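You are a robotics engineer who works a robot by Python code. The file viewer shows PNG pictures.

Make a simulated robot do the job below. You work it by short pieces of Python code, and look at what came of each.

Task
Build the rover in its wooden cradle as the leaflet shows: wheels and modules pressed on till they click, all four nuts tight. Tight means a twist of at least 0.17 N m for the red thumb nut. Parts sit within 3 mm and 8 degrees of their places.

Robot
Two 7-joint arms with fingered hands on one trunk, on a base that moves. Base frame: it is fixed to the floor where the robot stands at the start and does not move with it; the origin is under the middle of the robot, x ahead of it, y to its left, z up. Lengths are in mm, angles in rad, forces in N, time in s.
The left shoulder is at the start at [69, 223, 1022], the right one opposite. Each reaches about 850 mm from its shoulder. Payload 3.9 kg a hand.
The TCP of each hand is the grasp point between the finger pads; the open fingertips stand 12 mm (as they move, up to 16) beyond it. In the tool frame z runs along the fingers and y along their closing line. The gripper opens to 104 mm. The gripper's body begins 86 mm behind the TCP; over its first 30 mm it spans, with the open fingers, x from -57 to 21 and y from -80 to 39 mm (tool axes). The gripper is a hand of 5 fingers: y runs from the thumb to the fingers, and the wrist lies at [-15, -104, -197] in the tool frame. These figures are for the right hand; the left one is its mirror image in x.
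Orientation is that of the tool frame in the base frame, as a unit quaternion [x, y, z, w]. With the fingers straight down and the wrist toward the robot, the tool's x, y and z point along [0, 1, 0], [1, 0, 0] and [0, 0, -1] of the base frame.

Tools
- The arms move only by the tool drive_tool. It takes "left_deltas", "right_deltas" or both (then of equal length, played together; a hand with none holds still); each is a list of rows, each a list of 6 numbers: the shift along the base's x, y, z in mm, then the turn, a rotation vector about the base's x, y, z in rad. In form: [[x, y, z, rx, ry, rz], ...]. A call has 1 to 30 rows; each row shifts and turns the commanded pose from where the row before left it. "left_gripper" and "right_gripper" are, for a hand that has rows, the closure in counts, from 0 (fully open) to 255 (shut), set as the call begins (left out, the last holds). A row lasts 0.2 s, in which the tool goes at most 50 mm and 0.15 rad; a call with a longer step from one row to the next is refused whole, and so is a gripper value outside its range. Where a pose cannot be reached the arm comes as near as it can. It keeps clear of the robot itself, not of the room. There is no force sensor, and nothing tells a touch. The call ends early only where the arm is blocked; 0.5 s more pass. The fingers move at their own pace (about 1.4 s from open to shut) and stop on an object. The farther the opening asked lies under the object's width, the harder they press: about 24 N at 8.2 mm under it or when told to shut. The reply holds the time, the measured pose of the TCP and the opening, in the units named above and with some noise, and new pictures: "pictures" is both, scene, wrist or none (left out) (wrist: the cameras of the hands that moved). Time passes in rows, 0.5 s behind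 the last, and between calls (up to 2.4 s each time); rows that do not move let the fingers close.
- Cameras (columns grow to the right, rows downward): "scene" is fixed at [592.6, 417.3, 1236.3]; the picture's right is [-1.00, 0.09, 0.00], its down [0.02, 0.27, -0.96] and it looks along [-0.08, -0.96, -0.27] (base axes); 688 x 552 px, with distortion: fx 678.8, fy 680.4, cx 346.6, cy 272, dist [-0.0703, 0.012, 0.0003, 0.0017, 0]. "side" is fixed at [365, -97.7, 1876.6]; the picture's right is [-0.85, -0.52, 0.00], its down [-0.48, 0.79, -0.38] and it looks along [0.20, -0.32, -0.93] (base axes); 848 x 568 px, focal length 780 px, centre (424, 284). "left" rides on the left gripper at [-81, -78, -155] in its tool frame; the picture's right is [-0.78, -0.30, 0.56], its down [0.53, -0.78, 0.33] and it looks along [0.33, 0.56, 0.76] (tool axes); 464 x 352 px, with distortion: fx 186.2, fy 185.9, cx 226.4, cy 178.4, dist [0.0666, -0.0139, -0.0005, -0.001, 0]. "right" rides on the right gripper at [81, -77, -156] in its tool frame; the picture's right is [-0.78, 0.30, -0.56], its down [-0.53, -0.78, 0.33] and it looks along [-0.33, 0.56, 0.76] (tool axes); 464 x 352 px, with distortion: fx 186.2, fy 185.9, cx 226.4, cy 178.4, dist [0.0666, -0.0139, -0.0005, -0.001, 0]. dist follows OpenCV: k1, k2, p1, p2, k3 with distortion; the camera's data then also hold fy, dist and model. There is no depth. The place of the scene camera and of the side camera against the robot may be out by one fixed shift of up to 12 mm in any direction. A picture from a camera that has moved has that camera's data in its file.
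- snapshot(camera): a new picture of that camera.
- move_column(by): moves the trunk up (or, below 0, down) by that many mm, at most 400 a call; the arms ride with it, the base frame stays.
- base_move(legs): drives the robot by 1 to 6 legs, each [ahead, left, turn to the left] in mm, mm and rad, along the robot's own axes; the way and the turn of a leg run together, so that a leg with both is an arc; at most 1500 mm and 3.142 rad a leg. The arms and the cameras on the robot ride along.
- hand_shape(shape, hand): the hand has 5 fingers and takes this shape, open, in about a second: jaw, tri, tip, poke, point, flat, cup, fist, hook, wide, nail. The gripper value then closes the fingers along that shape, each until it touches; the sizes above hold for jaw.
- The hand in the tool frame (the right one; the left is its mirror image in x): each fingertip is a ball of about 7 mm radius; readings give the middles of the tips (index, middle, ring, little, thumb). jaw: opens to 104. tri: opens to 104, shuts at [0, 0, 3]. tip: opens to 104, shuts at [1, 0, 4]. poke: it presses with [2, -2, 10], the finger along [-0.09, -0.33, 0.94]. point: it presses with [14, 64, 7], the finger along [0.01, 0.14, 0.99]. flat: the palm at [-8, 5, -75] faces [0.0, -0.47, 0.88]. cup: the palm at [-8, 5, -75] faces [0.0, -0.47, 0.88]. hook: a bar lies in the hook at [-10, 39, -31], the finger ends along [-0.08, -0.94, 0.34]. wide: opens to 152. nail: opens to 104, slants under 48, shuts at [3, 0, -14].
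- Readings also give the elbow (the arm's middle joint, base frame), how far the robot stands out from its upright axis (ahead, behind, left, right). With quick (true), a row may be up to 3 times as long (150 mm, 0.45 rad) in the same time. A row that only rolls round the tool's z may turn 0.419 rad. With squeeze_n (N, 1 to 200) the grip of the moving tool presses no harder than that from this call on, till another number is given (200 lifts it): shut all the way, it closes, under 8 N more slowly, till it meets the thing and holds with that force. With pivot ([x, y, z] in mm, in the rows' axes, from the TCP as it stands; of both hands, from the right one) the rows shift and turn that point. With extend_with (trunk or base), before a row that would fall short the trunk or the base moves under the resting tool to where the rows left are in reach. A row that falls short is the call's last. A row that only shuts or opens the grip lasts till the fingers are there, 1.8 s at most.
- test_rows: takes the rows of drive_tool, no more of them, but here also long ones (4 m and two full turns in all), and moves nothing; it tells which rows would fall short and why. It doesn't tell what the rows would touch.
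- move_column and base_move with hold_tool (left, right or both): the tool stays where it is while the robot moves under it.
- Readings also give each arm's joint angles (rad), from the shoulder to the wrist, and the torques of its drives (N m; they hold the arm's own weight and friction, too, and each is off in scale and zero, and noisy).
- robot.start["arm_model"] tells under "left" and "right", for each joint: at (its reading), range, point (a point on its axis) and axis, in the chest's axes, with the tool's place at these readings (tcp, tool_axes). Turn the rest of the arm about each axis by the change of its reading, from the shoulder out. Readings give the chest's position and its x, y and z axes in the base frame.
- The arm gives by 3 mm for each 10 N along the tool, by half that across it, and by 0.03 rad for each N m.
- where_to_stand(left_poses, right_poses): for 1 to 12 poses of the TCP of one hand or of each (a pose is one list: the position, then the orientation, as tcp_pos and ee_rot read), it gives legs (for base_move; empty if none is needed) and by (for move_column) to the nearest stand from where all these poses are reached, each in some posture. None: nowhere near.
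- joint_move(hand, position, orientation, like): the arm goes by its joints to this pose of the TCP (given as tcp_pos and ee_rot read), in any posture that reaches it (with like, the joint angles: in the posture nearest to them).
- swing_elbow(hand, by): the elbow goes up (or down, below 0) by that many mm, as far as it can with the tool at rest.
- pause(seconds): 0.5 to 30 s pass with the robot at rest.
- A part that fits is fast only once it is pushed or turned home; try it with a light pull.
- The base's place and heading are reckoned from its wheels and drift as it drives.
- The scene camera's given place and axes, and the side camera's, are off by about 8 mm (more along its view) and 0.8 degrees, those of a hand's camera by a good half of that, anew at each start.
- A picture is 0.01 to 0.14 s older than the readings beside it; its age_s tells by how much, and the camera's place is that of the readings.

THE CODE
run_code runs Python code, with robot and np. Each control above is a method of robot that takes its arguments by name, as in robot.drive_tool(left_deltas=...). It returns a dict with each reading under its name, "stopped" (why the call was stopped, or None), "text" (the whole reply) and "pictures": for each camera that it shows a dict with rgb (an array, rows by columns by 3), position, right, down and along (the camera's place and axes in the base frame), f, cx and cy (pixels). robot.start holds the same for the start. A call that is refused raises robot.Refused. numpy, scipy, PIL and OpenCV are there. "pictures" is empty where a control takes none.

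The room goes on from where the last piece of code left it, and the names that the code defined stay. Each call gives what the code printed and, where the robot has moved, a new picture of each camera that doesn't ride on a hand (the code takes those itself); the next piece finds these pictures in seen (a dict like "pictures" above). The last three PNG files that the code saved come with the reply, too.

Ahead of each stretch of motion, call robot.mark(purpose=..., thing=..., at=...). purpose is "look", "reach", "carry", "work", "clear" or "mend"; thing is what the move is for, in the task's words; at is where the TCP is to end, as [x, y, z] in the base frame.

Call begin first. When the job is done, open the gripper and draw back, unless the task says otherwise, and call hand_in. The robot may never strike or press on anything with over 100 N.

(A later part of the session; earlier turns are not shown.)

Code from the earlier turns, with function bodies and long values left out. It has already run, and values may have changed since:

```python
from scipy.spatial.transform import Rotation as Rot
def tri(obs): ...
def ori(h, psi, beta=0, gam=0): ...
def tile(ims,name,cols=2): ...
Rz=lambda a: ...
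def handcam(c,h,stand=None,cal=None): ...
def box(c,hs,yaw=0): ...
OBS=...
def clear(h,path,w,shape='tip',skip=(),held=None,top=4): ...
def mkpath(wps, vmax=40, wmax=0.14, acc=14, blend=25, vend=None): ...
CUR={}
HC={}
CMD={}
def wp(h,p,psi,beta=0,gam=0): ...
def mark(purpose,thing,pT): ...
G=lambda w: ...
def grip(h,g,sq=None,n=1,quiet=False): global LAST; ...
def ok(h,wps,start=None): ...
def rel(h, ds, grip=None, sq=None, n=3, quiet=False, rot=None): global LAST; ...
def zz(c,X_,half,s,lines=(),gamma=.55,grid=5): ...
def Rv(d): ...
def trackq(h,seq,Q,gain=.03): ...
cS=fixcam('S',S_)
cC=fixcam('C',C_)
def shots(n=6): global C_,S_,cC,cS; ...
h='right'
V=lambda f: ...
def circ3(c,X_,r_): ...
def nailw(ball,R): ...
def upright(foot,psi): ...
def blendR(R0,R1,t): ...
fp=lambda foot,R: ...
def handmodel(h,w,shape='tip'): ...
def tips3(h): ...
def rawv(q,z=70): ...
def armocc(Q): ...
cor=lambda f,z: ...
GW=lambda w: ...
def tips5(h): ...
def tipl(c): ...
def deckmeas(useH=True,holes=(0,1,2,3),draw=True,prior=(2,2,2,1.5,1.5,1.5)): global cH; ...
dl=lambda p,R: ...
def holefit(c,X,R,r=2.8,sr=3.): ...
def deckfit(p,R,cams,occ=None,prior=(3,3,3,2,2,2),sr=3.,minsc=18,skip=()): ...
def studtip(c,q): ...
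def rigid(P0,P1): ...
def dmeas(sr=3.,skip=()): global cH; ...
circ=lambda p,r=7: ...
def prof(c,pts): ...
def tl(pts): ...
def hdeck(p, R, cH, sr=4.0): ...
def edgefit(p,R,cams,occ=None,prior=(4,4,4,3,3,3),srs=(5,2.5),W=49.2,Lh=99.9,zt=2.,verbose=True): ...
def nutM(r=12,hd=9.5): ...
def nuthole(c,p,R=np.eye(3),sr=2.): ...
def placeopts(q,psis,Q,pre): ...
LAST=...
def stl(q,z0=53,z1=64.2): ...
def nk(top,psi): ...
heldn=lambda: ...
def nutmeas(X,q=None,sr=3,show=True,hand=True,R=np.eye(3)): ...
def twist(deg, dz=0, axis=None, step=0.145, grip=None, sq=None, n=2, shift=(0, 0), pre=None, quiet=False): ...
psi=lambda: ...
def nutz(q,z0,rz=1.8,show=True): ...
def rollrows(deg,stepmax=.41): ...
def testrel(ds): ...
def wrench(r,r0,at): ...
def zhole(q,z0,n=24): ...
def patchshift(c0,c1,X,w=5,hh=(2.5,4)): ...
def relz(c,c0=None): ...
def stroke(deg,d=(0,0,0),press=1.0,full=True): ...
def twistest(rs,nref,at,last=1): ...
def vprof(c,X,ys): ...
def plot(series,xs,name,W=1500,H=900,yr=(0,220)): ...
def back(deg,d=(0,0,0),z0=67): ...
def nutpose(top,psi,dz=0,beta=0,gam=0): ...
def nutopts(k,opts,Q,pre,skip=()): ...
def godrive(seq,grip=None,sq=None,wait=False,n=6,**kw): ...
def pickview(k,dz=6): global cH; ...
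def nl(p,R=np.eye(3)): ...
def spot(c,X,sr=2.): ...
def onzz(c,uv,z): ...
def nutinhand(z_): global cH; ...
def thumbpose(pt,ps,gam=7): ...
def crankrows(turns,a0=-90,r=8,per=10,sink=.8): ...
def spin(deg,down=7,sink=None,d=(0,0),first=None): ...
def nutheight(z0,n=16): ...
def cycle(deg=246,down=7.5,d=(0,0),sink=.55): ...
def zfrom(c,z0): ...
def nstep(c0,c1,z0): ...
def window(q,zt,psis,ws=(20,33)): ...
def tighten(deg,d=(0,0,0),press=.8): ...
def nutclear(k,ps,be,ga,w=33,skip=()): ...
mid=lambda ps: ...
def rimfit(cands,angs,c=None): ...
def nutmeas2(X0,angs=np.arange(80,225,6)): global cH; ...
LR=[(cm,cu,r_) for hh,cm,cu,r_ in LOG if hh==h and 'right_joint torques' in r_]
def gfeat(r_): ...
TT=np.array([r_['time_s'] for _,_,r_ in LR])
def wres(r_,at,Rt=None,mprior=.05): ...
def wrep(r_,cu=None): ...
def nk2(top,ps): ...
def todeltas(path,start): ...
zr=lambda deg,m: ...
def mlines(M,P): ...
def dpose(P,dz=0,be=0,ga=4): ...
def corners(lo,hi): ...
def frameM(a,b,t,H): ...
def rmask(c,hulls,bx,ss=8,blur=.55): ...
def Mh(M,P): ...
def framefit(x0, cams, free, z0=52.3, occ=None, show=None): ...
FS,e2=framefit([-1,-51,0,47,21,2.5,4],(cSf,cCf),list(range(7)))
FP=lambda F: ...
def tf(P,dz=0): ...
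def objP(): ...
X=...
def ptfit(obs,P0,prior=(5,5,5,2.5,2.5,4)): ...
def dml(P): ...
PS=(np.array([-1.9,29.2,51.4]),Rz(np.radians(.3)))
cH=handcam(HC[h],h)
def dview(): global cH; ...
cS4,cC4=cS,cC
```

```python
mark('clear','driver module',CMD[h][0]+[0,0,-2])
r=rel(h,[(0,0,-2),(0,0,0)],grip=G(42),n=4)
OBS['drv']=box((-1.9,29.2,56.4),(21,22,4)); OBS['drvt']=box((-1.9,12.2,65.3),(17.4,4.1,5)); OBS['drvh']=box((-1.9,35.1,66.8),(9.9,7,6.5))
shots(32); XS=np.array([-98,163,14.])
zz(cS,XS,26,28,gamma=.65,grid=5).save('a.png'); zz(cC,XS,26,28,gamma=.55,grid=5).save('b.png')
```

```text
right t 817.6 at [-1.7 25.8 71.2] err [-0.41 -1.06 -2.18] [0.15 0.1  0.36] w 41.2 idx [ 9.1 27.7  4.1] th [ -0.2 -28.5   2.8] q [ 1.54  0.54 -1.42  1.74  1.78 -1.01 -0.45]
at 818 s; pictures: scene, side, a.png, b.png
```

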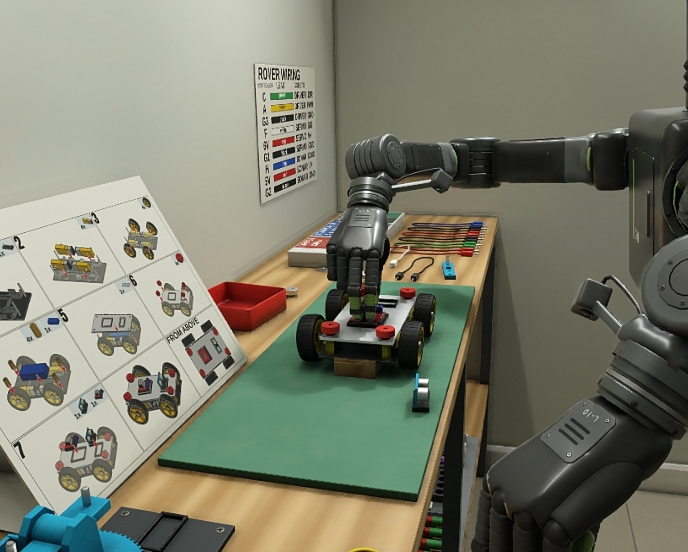

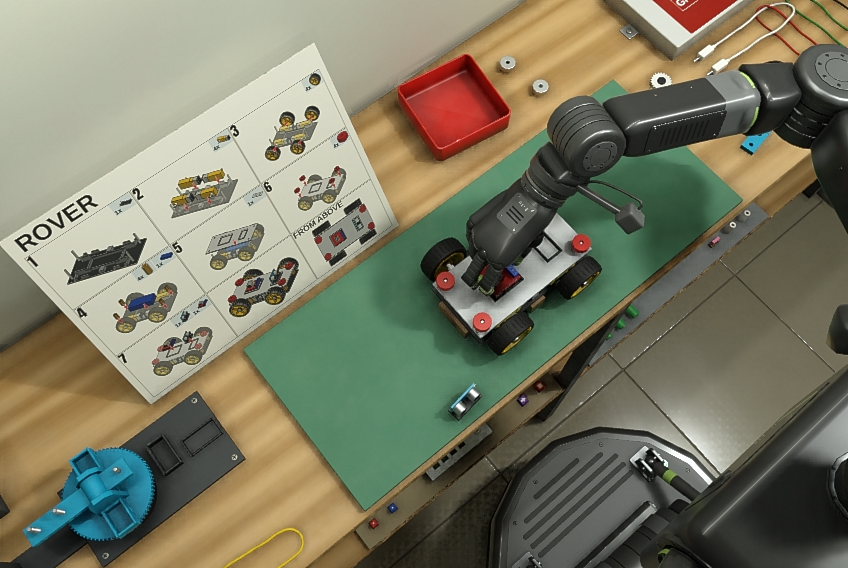

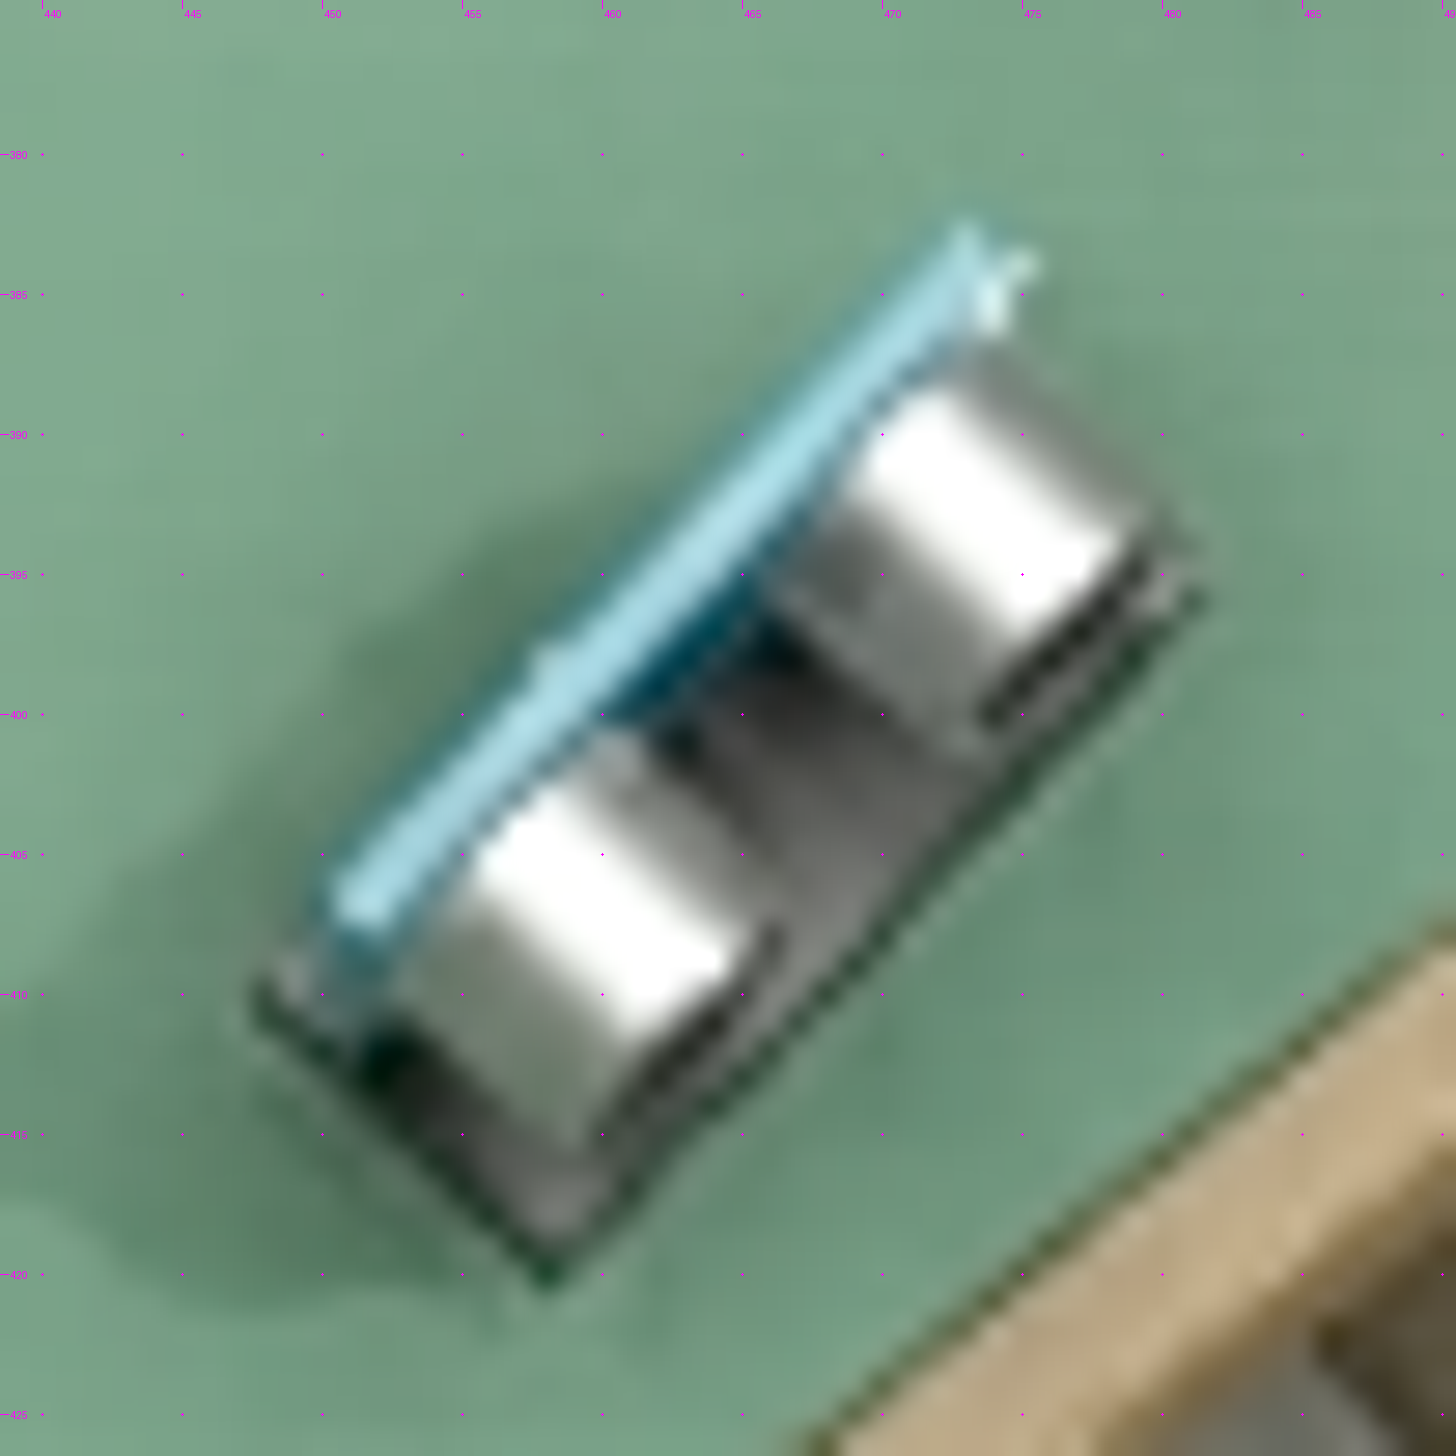

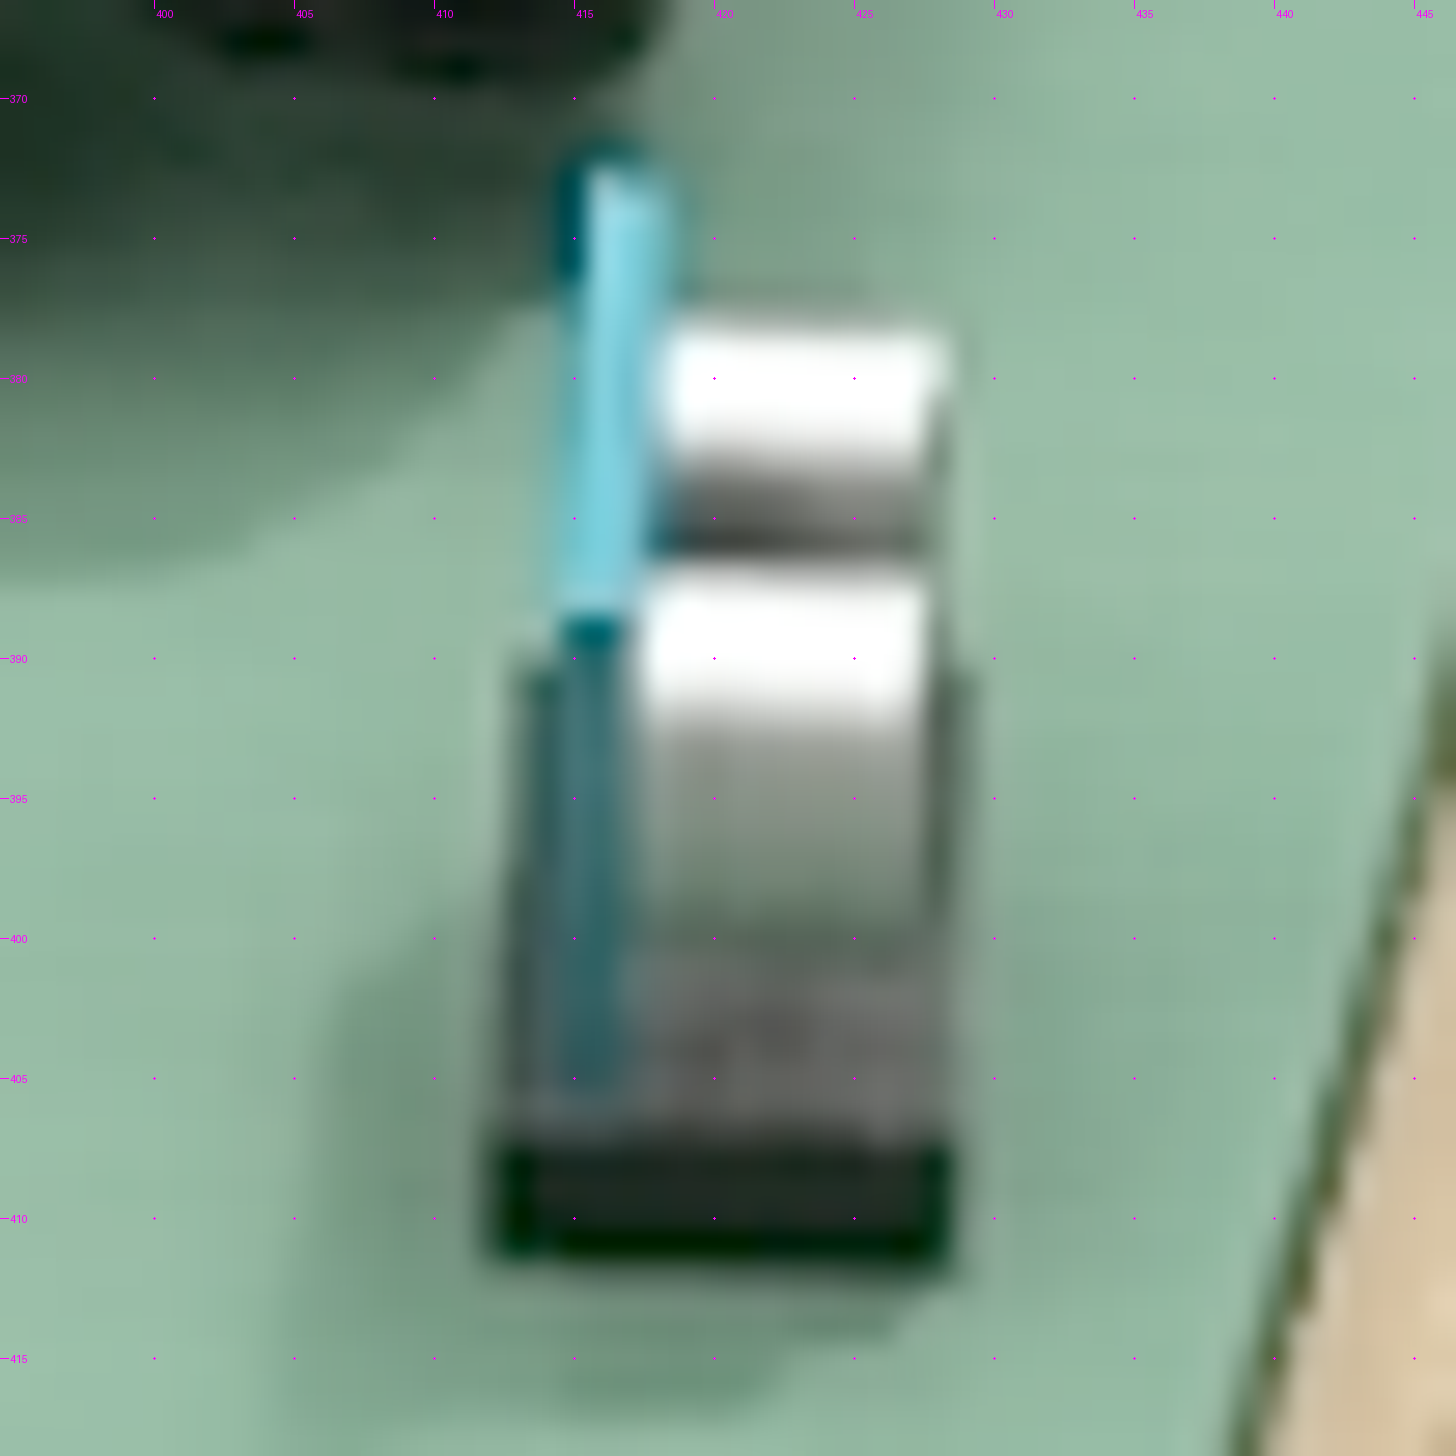

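```python
T3=lambda s_,c_:tri([(cS,np.array(s_)),(cC,np.array(c_))])
for nm,s_,c_ in (('base -u+v',(458.0,420.6),(428.4,411.9)),('base +u+v',(447.5,410.8),(411.9,411.6)),('board near',(451.3,407.2),(415.8,388.5)),('board far',(473.4,382.9),(416.9,372.1))): print(nm,T3(s_,c_))
print('base -u-v',onzz(cS,np.array((481.5,395.9)),1.2))
# sonar model in its seated axes: x along its length, cans toward -y
def sonl(P,yb=5.4,tb=3.,H=28.5,zc=18.,yc=-8.2,xc=12.7,z0=1.):
    L=mlines([['b',np.array([-23,-10,z0]),np.array([23,10,z0+6])],['b',np.array([-22.5,yb-tb/2,z0+6]),np.array([22.5,yb+tb/2,H])]],P); t=np.linspace(0,6.29,25)
    for x in (-xc,xc):
        for y in (yc,yb-tb/2): L.append(P[0]+np.c_[x+8*np.cos(t),np.full(25,y),zc+8*np.sin(t)]@P[1].T)
    return L
SP0=(np.array([-97.,163,0]),Rz(np.radians(-80)))
# model +x -> about -v when yaw is about -80; so the +v end is x=-23, the +u side is y=+10
obs=[(cS,(-23,-10,1),(458.0,420.6)),(cS,(-23,10,1),(447.5,410.8)),(cS,(23,-10,1),(481.5,395.9)),(cC,(-23,10,1),(411.9,411.6)),(cC,(-23,-10,1),(428.4,411.9)),(cC,(-23,10,7),(411.9,407.2)),(cC,(23,10,7),(413.,390.1)),(cC,(23,-10,7),(429.1,390.4))]
SP=ptfit(obs,SP0,prior=(8,8,1,.1,.1,15))
for nm,s_,c_ in (('board near',(451.3,407.2),(415.8,388.5)),('board far',(473.4,382.9),(416.9,372.1))): print(nm,SP[1].T@(T3(s_,c_)[0]-SP[0]))
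for uv in ((463.1,411.8),(476.5,397.2)): print('can',SP[1].T@(onzz(cS,np.array(uv),18.)-SP[0]))
L=sonl(SP); tile([zz(cS,XS,24,16,lines=L,gamma=.65,grid=0),zz(cC,XS,24,16,lines=L,gamma=.55,grid=0)],'a.png')
```

```text
base -u+v (array([-110.15,  184.72,    1.91]), [[0.0, 0.0], [-0.0, -0.0]])
base +u+v (array([-91.24, 187.07,   1.33]), [[-0.1, -0.1], [0.1, 0.0]])
board near (array([-95.11, 184.96,  30.22]), [[-0.0, -0.0], [0.1, 0.0]])
board far (array([-89.25, 142.62,  32.21]), [[0.2, 0.2], [-0.2, -0.0]])
base -u-v [-104.32  139.16    1.2 ]
[-97.69 163.16   0.48] [ -0.01   0.   -82.14] [[0.4, 0.4], [-0.3, -0.1], [0.2, -0.0], [-0.2, -0.0], [0.5, 0.3], [-0.2, -0.3], [-0.2, -0.1], [0.0, 0.2]] sd [0.2  0.39 0.32 0.1  0.1  0.46]
board near [-21.24   5.53  29.74]
board far [21.51  5.55 31.73]
can [-12.94  -8.22  17.52]
can [13.33 -8.07 17.52]
at 818 s; pictures: a.png
```

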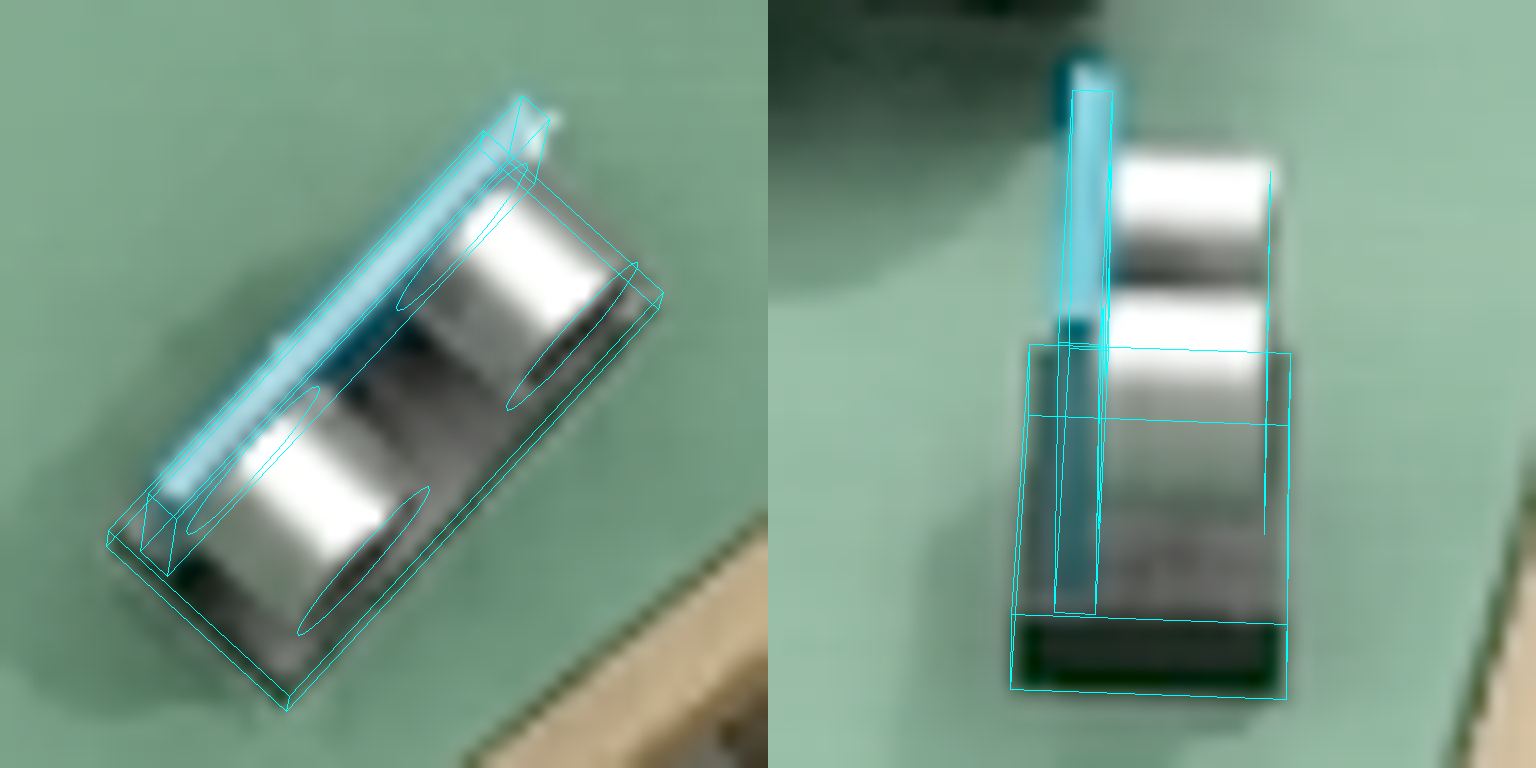

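```python
SK=dict(yb=5.5,tb=2.8,H=30.5,zc=19.3,yc=-8.3,xc=13.)
def sonl(P,yb=5.5,tb=2.8,H=30.5,zc=19.3,yc=-8.3,xc=13.,z0=1.):
    L=mlines([['b',np.array([-23,-10,z0]),np.array([23,10,z0+6])],['b',np.array([-21.6,yb-tb/2,z0+6]),np.array([21.6,yb+tb/2,H])]],P); t=np.linspace(0,6.29,25)
    for x in (-xc,xc):
        for y in (yc,yb-tb/2): L.append(P[0]+np.c_[x+8*np.cos(t),np.full(25,y),zc+8*np.sin(t)]@P[1].T)
    return L
def spose(P,dz=0,xo=9.5,ga=0):
    R=P[1]@ori(h,90,0,ga); return P[0]+P[1]@[xo,-.75,19.6]+[0,0,dz]-R@[0,0,3.6],R
OBS['son']=box(SP[0]+SP[1]@[0,-2,19.3],(21,6.3,8),-82.14); OBS['sonb']=box(SP[0]+SP[1]@[0,5.5,18.7],(21.6,1.4,11.8),-82.14); OBS['sonf']=box(SP[0]+[0,0,4],(23,10,3),-82.14)
TS=(np.array([-1.25,-50.95,51.3]),Rz(np.radians(.38)))
p0=CUR[h]; Q=np.array(LAST['right_joint angles'])
seq=[p0,(p0[0]+[0,0,32],p0[1]),wp(h,(-55,105,112),45),spose(SP,72),spose(SP,19)]
path=mkpath(seq,vmax=36); print(len(path),clear(h,path,30,'tri',skip=('mat','table'),top=5),ok(h,path))
print(clear(h,[spose(SP,z) for z in (0,8,16)],28,'tri',skip=('mat','table'),top=6))
Qs,mg=trackq(h,seq+[spose(SP),spose(SP,80),spose(TS,40),spose(TS)],Q); print(mg.min(0).round(2))
print(clear(h,[spose(TS,z) for z in (-2,0,8,16)],28,'tri',skip=('mat','table'),top=6))
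L=sonl(SP); tile([zz(cS,XS,24,16,lines=L,gamma=.65,grid=0),zz(cC,XS,24,16,lines=L,gamma=.55,grid=0)],'a.png')
```

```text
16 [(3.1, 'drvt', 'tip', 0), (3.5, 'drvh', 'tip', 0), (9.3, 'sonb', 'tip', 15), (11.4, 'son', 'tip', 15), (12.4, 'drv', 'tip', 0)] True
[(5.8, 'son', 'tip', 0), (6.3, 'sonb', 'tip', 0), (8.9, 'sonf', 'tip', 0), (22.3, 'nB', 'curl', 0), (23.5, 'deck', 'curl', 0), (27.0, 'Wnl', 'curl', 0)]
[0.97 0.26 0.77 0.42 0.99 0.43 1.  ]
[(4.3, 'deckf', 'tip', 0), (9.3, 'deck', 'tip', 0), (13.5, 'nC', 'tip', 0), (16.4, 'drvt', 'fin', 0), (17.6, 'Mfr', 'tip', 0), (17.7, 'bat', 'tip', 0)]
at 818 s; pictures: scene, side, a.png
```

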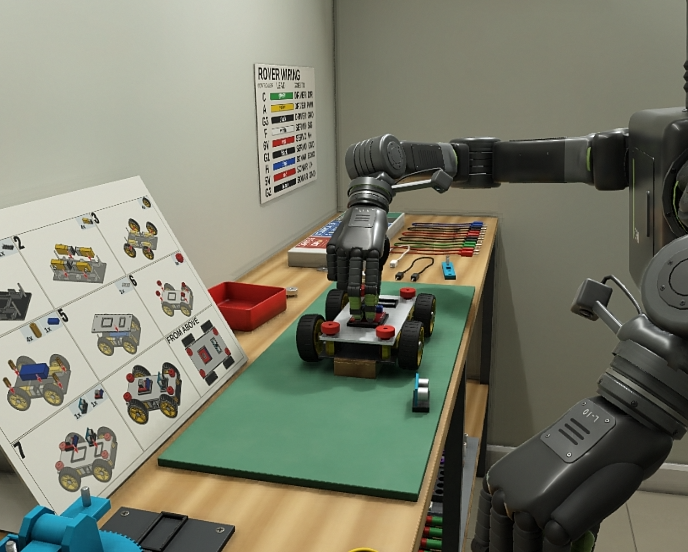

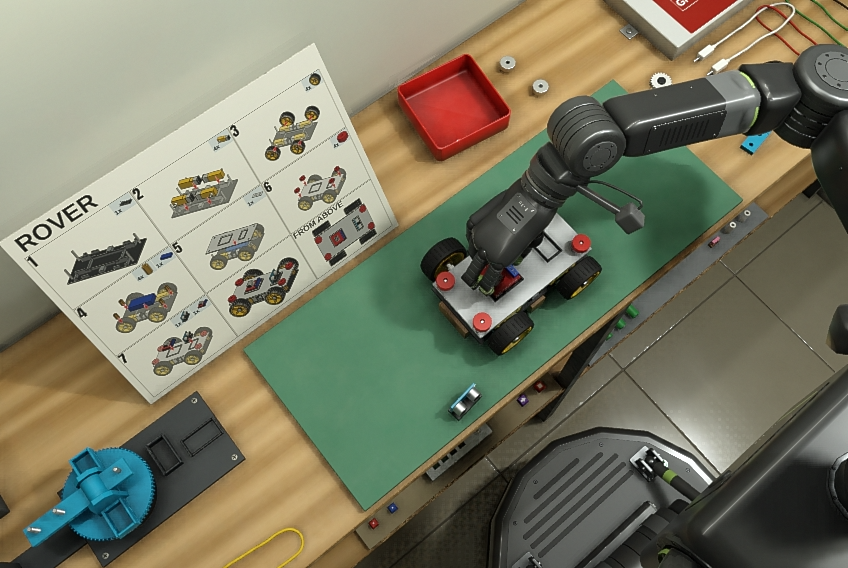

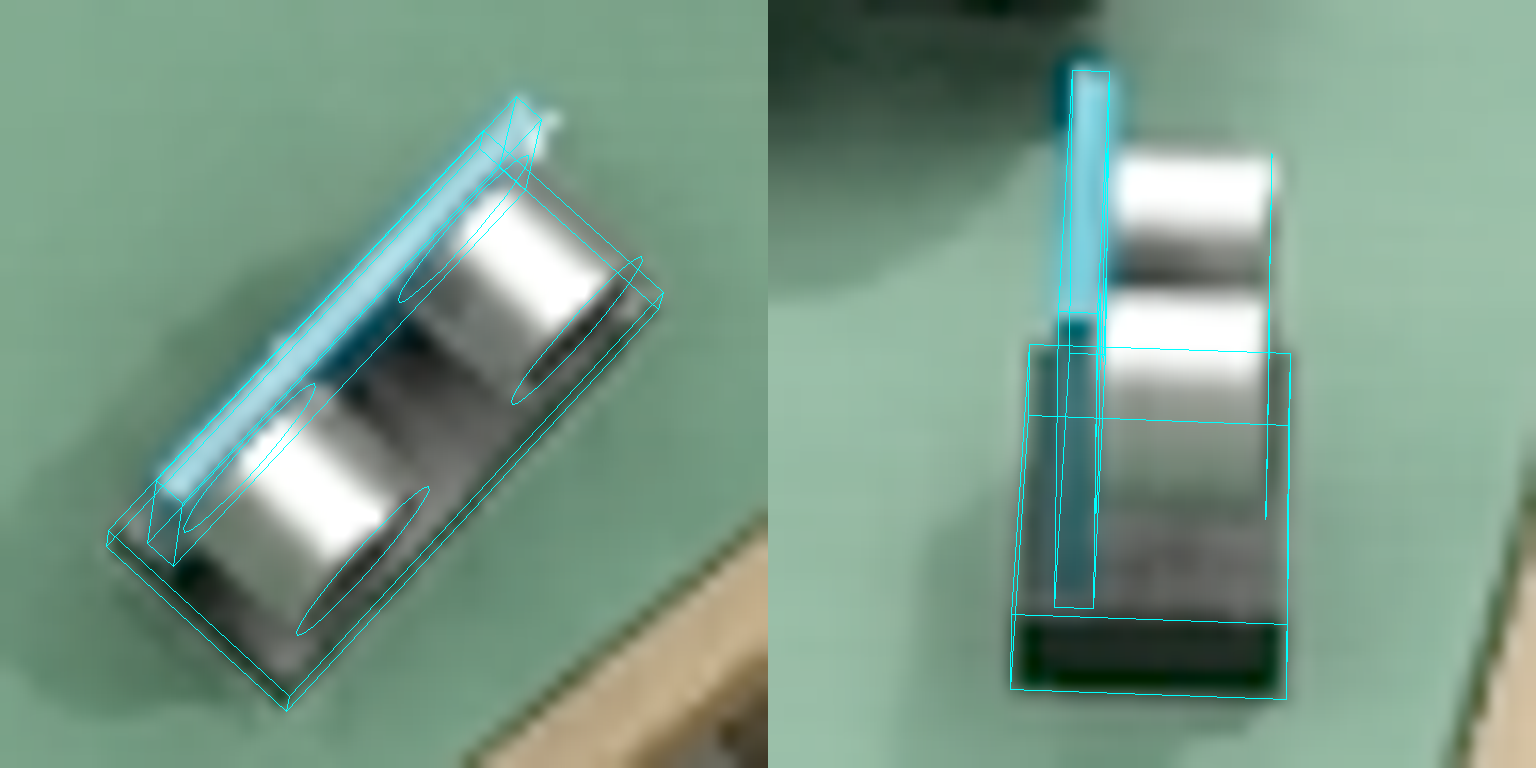

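```python
print(clear(h,path,42,'tri',skip=('mat','table'),top=3))
mark('reach','sonar module',spose(SP)[0])
r=godrive(seq,vmax=36,n=8)
def sview(P,name='a.png',extra=[]):
    global cH
    shots(16); cH=handcam(HC[h],h); X=P[0]+[0,0,18]; L=sonl(P)
    tile([zz(cS,X,30,13,lines=tipl(cS)+L,gamma=.7,grid=0),zz(cC,X,30,13,lines=tipl(cC)+L,gamma=.6,grid=0),zz(cH,X,48,8,lines=tipl(cH)+L+extra,gamma=.7,grid=0),zz(cH,X,48,8,gamma=.7,grid=0)],name)
sview(SP)
```

```text
[(6.2, 'drvt', 'tip', 0), (8.1, 'drvh', 'tip', 0), (13.8, 'drv', 'tip', 0)]
right t 821.2 at [-97.3 156.   42.9] err [-0.14  2.35  0.25] [-0.04 -0.16 -0.02] w 41.1 idx [ 9.1 27.7  4.1] th [ -0.2 -28.5   2.8] q [ 1.7  -0.13 -1.67  1.89  0.96 -1.67  1.9 ]
at 821 s; pictures: scene, side, a.png
```

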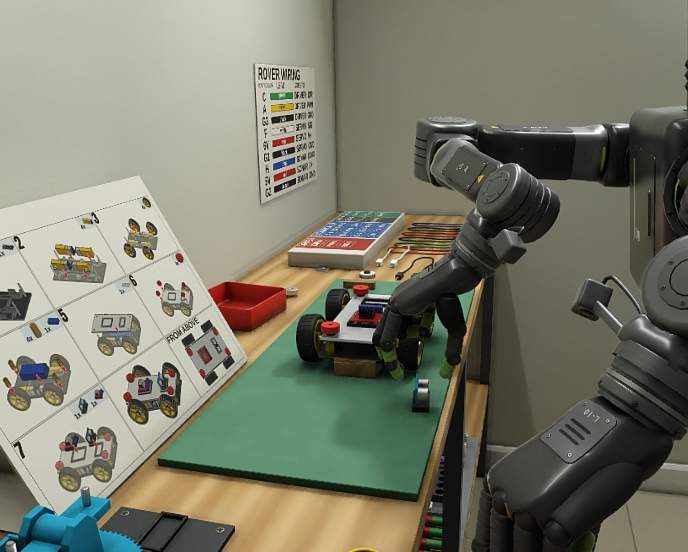

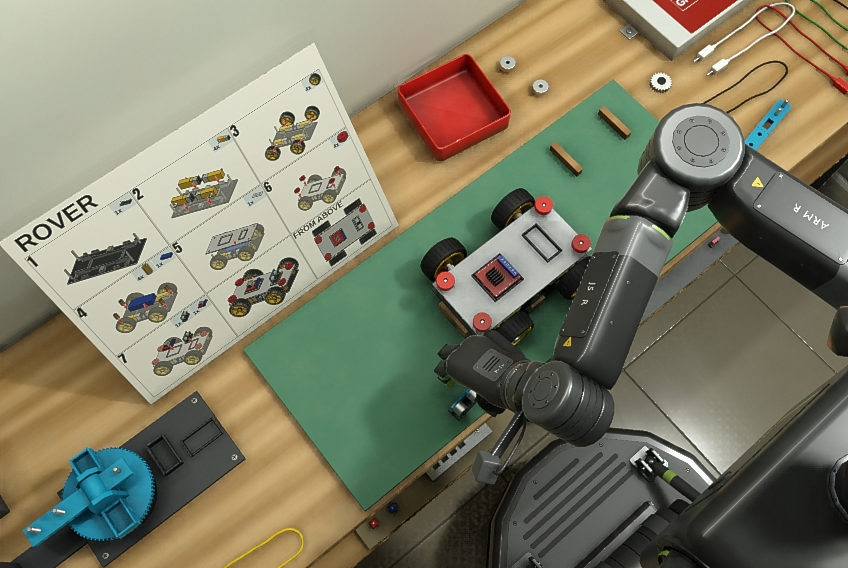

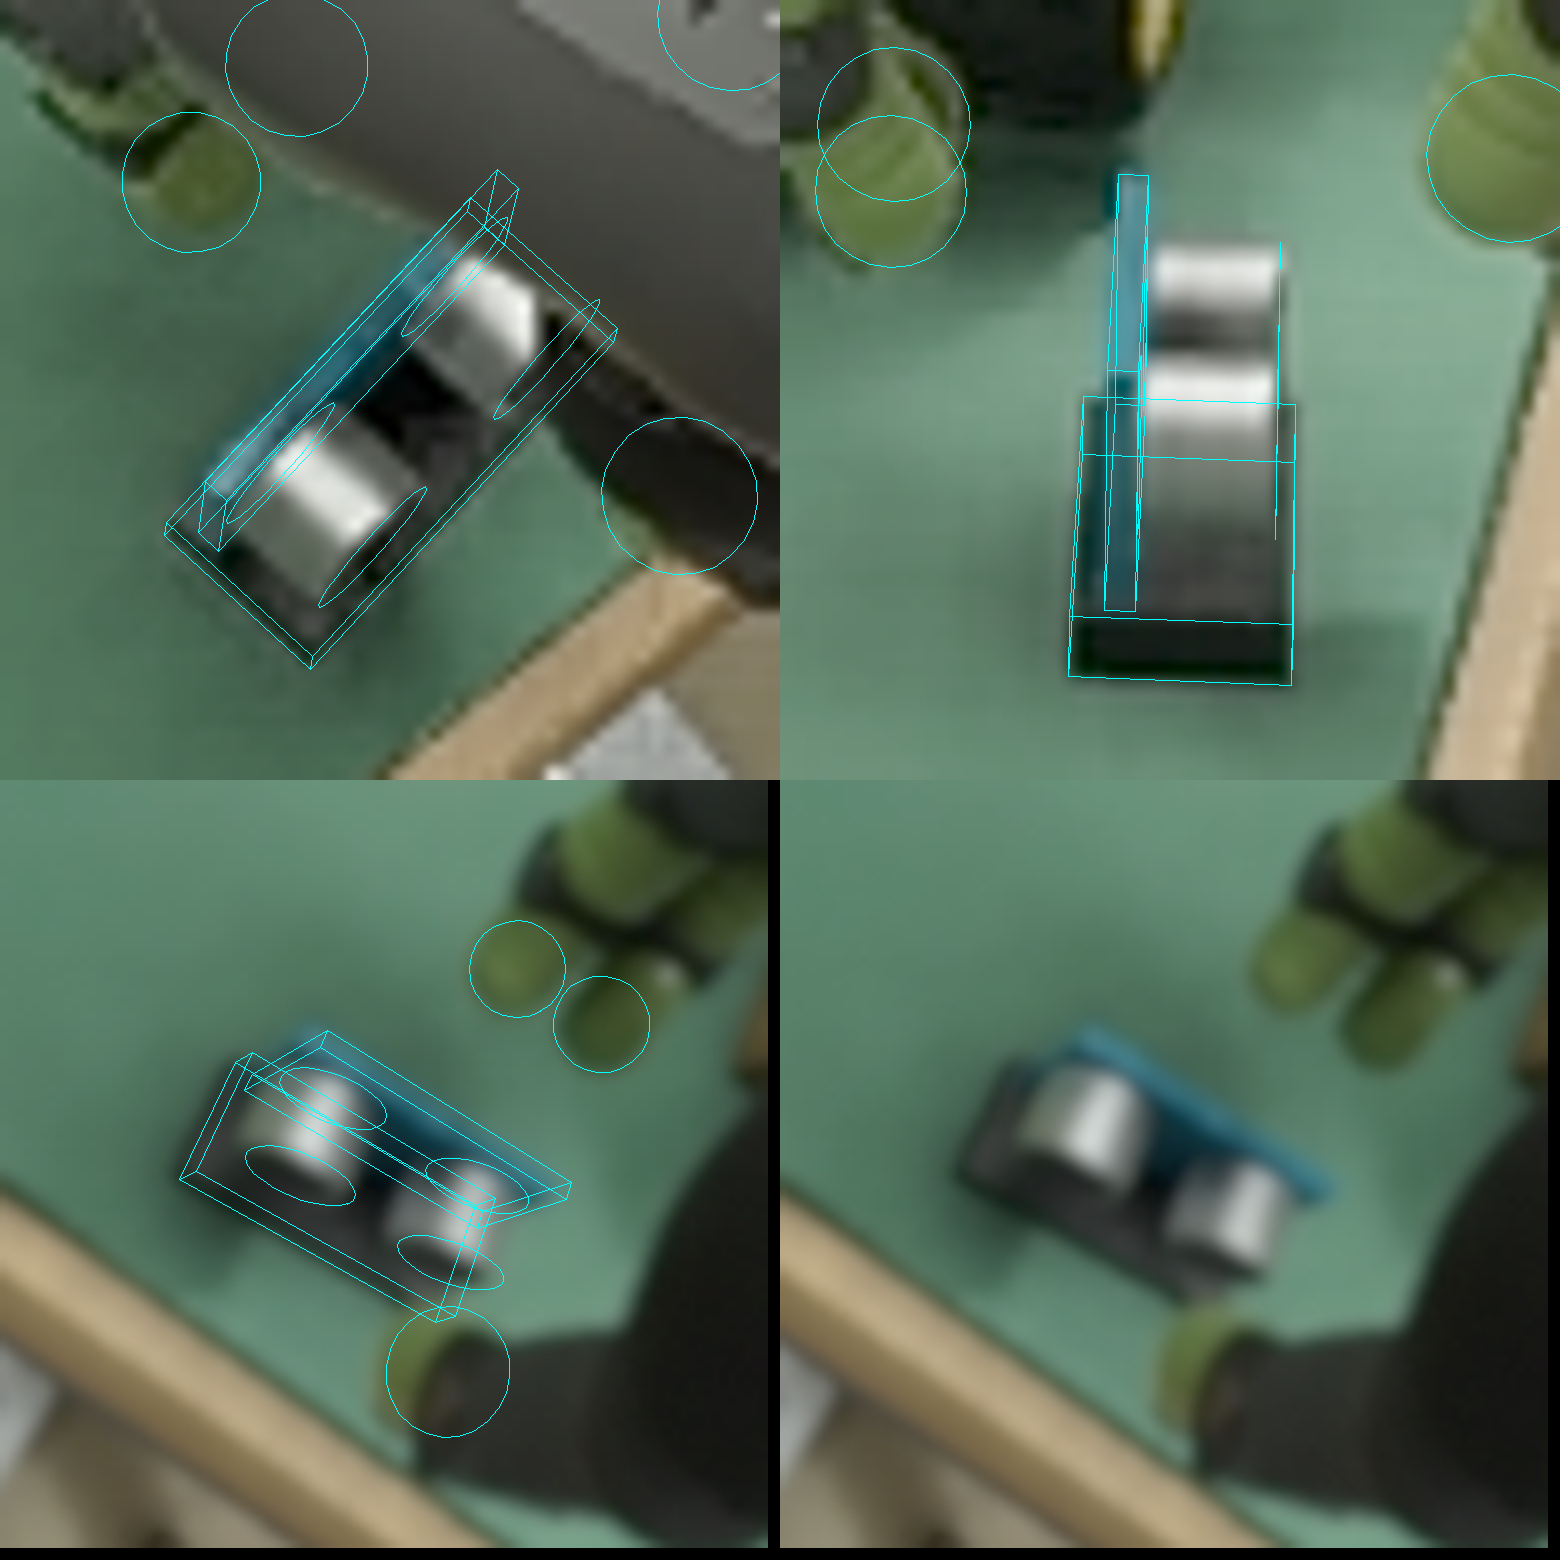

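```python
print(framefit(FS,(cS,),[0,1,2])[0].round(2))
r=rel(h,[(0,-.9,-10),(0,0,-6),(0,0,-3)],grip=G(27),n=4)
r=grip(h,255,10,n=6); wrep(LAST); print(LAST['right_fingertips'])
sview(SP)
```

```text
[ -1.41 -50.96   0.36  47.72  21.85   2.18   4.43]
right t 822.3 at [-96.4 154.3  24.4] err [0.74 1.59 0.74] [-0.07 -0.13 -0.04] w 26.3 idx [ 8.7 18.1  3.1] th [  1.  -16.1   1.3] q [ 1.61 -0.12 -1.67  1.89  0.88 -1.7   1.87]
right t 823.9 at [-96.4 154.3  24.5] err [0.76 1.54 0.82] [-0.05 -0.13 -0.04] w 12.7 idx [ 9.  11.3  4. ] th [  0.9 -14.    1.6] q [ 1.61 -0.12 -1.67  1.89  0.88 -1.7   1.87]
   model: Ftool [-0.1 -0.6 -1.1] twist -0.010 chi2 0.2
[[9.0, 11.3, 4.0], [-9.2, 11.6, 3.8], [-25.8, -7.4, -59.9], [-36.2, -8.1, -66.4], [0.9, -14.0, 1.6]]
at 824 s; pictures: scene, side, a.png
```

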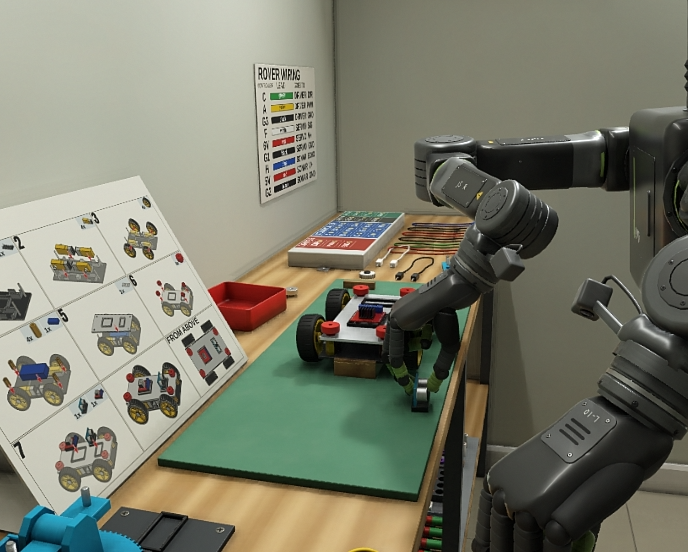

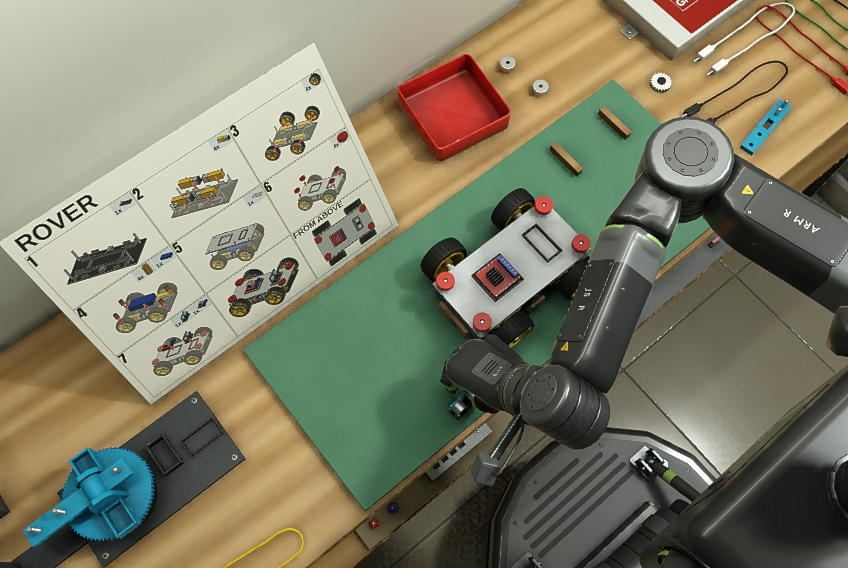

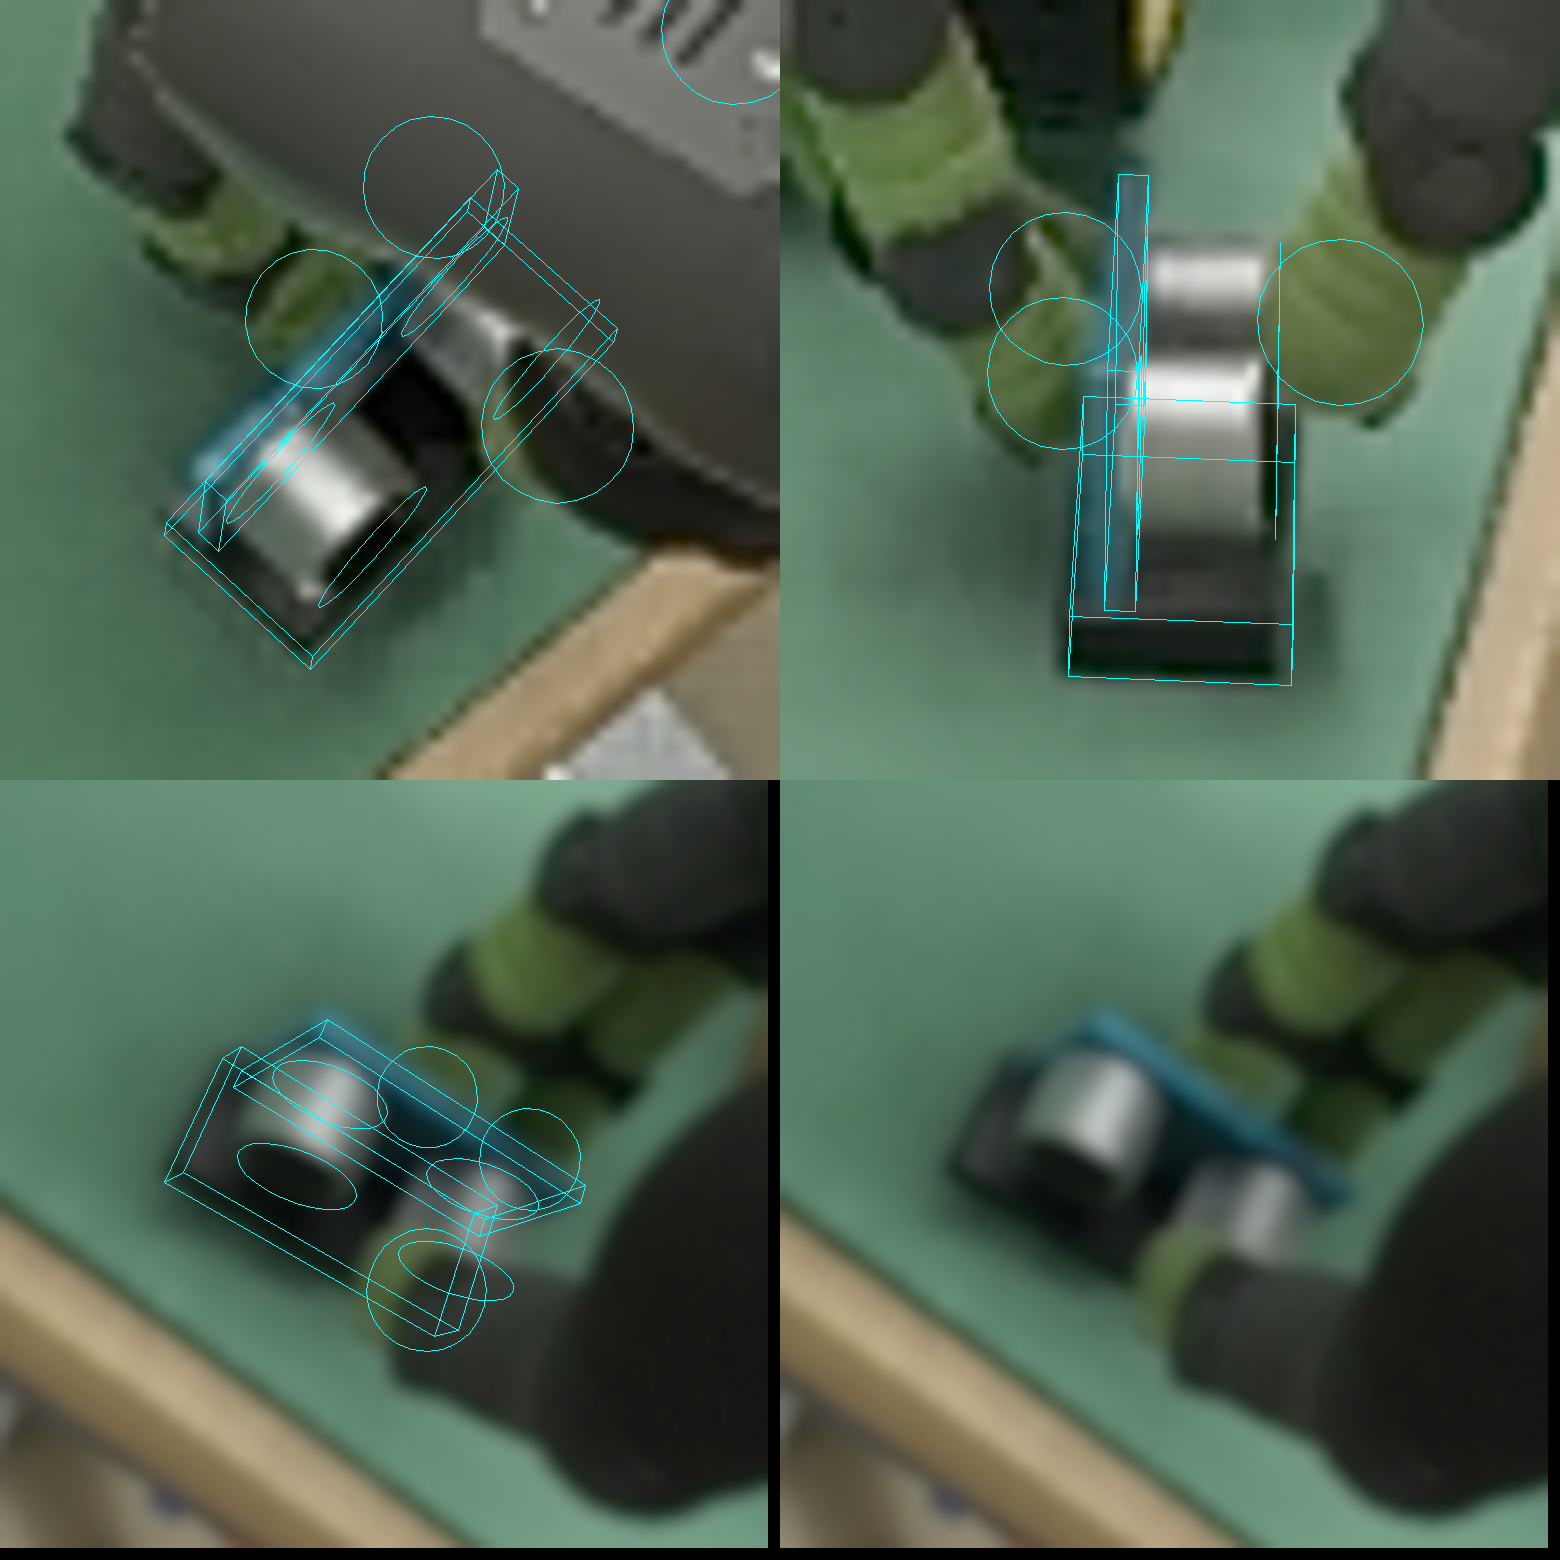

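```python
p,R=CUR[h]; SP1=(SP[0]+[.6,0,.3],Rot.from_rotvec(np.radians([0,1.5,-1.])).as_matrix()@SP[1]); IH=(R.T@(SP1[0]-p),R.T@SP1[1])
TS=(np.array([-1.3,-50.95,51.3]),Rz(np.radians(.38)))
held=np.array([[*(IH[0]+IH[1]@[x,y,4]),3.] for x in (-20,-10,0,10,20) for y in (-7,7)])
for k in ('son','sonb','sonf'): OBS.pop(k,None)
p0=CUR[h]; mid=tf((np.array([-52,62,98.]),Rz(np.radians(-42))))
seq=[p0,(p0[0]+[0,0,70],p0[1]),mid,tf(TS,36),tf(TS,9)]
path=mkpath(seq,vmax=32,acc=11); cl=clear(h,path,14,'tri',skip=('mat','table'),held=held,top=5); print(len(path),cl,ok(h,path))
if cl[0][0]>2 and cl[2][0]>8:
    mark('carry','sonar module',tf(TS)[0])
    r=godrive(seq,vmax=32,acc=11,n=12); print(LAST['right_fingertips'])
    LFS=mlines(frameM(*FS[3:7]),FP(FS)); P=objP(); sview(P,extra=LFS)
    shots(32); X=np.array([-5,-51,66.])
    zz(cS,X,26,28,gamma=.6,grid=5).save('b.png'); zz(cC,X+[3,0,2],24,30,gamma=.5,grid=5).save('c.png')
```

```text
17 [(4.1, 'deckf', 'held', 16), (9.1, 'deck', 'held', 16), (15.8, 'Mnr', 'held', 16), (17.2, 'Mfr', 'held', 16), (17.5, 'bat', 'held', 16)] True
right t 827.9 at [  7.7 -52.3  85. ] err [ 0.21 -0.42  0.95] [-0.24  0.25  0.06] w 12.9 idx [ 7.9 11.3  3.2] th [  0.  -14.1   1.8] q [ 1.53  0.7  -1.35  1.76  1.86 -1.16 -0.59]
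[[7.9, 11.3, 3.2], [-9.2, 11.6, 3.8], [-25.4, -4.9, -64.6], [-37.1, -6.2, -69.0], [0.0, -14.1, 1.8]]
at 828 s; pictures: scene, side, a.png, b.png, c.png
```

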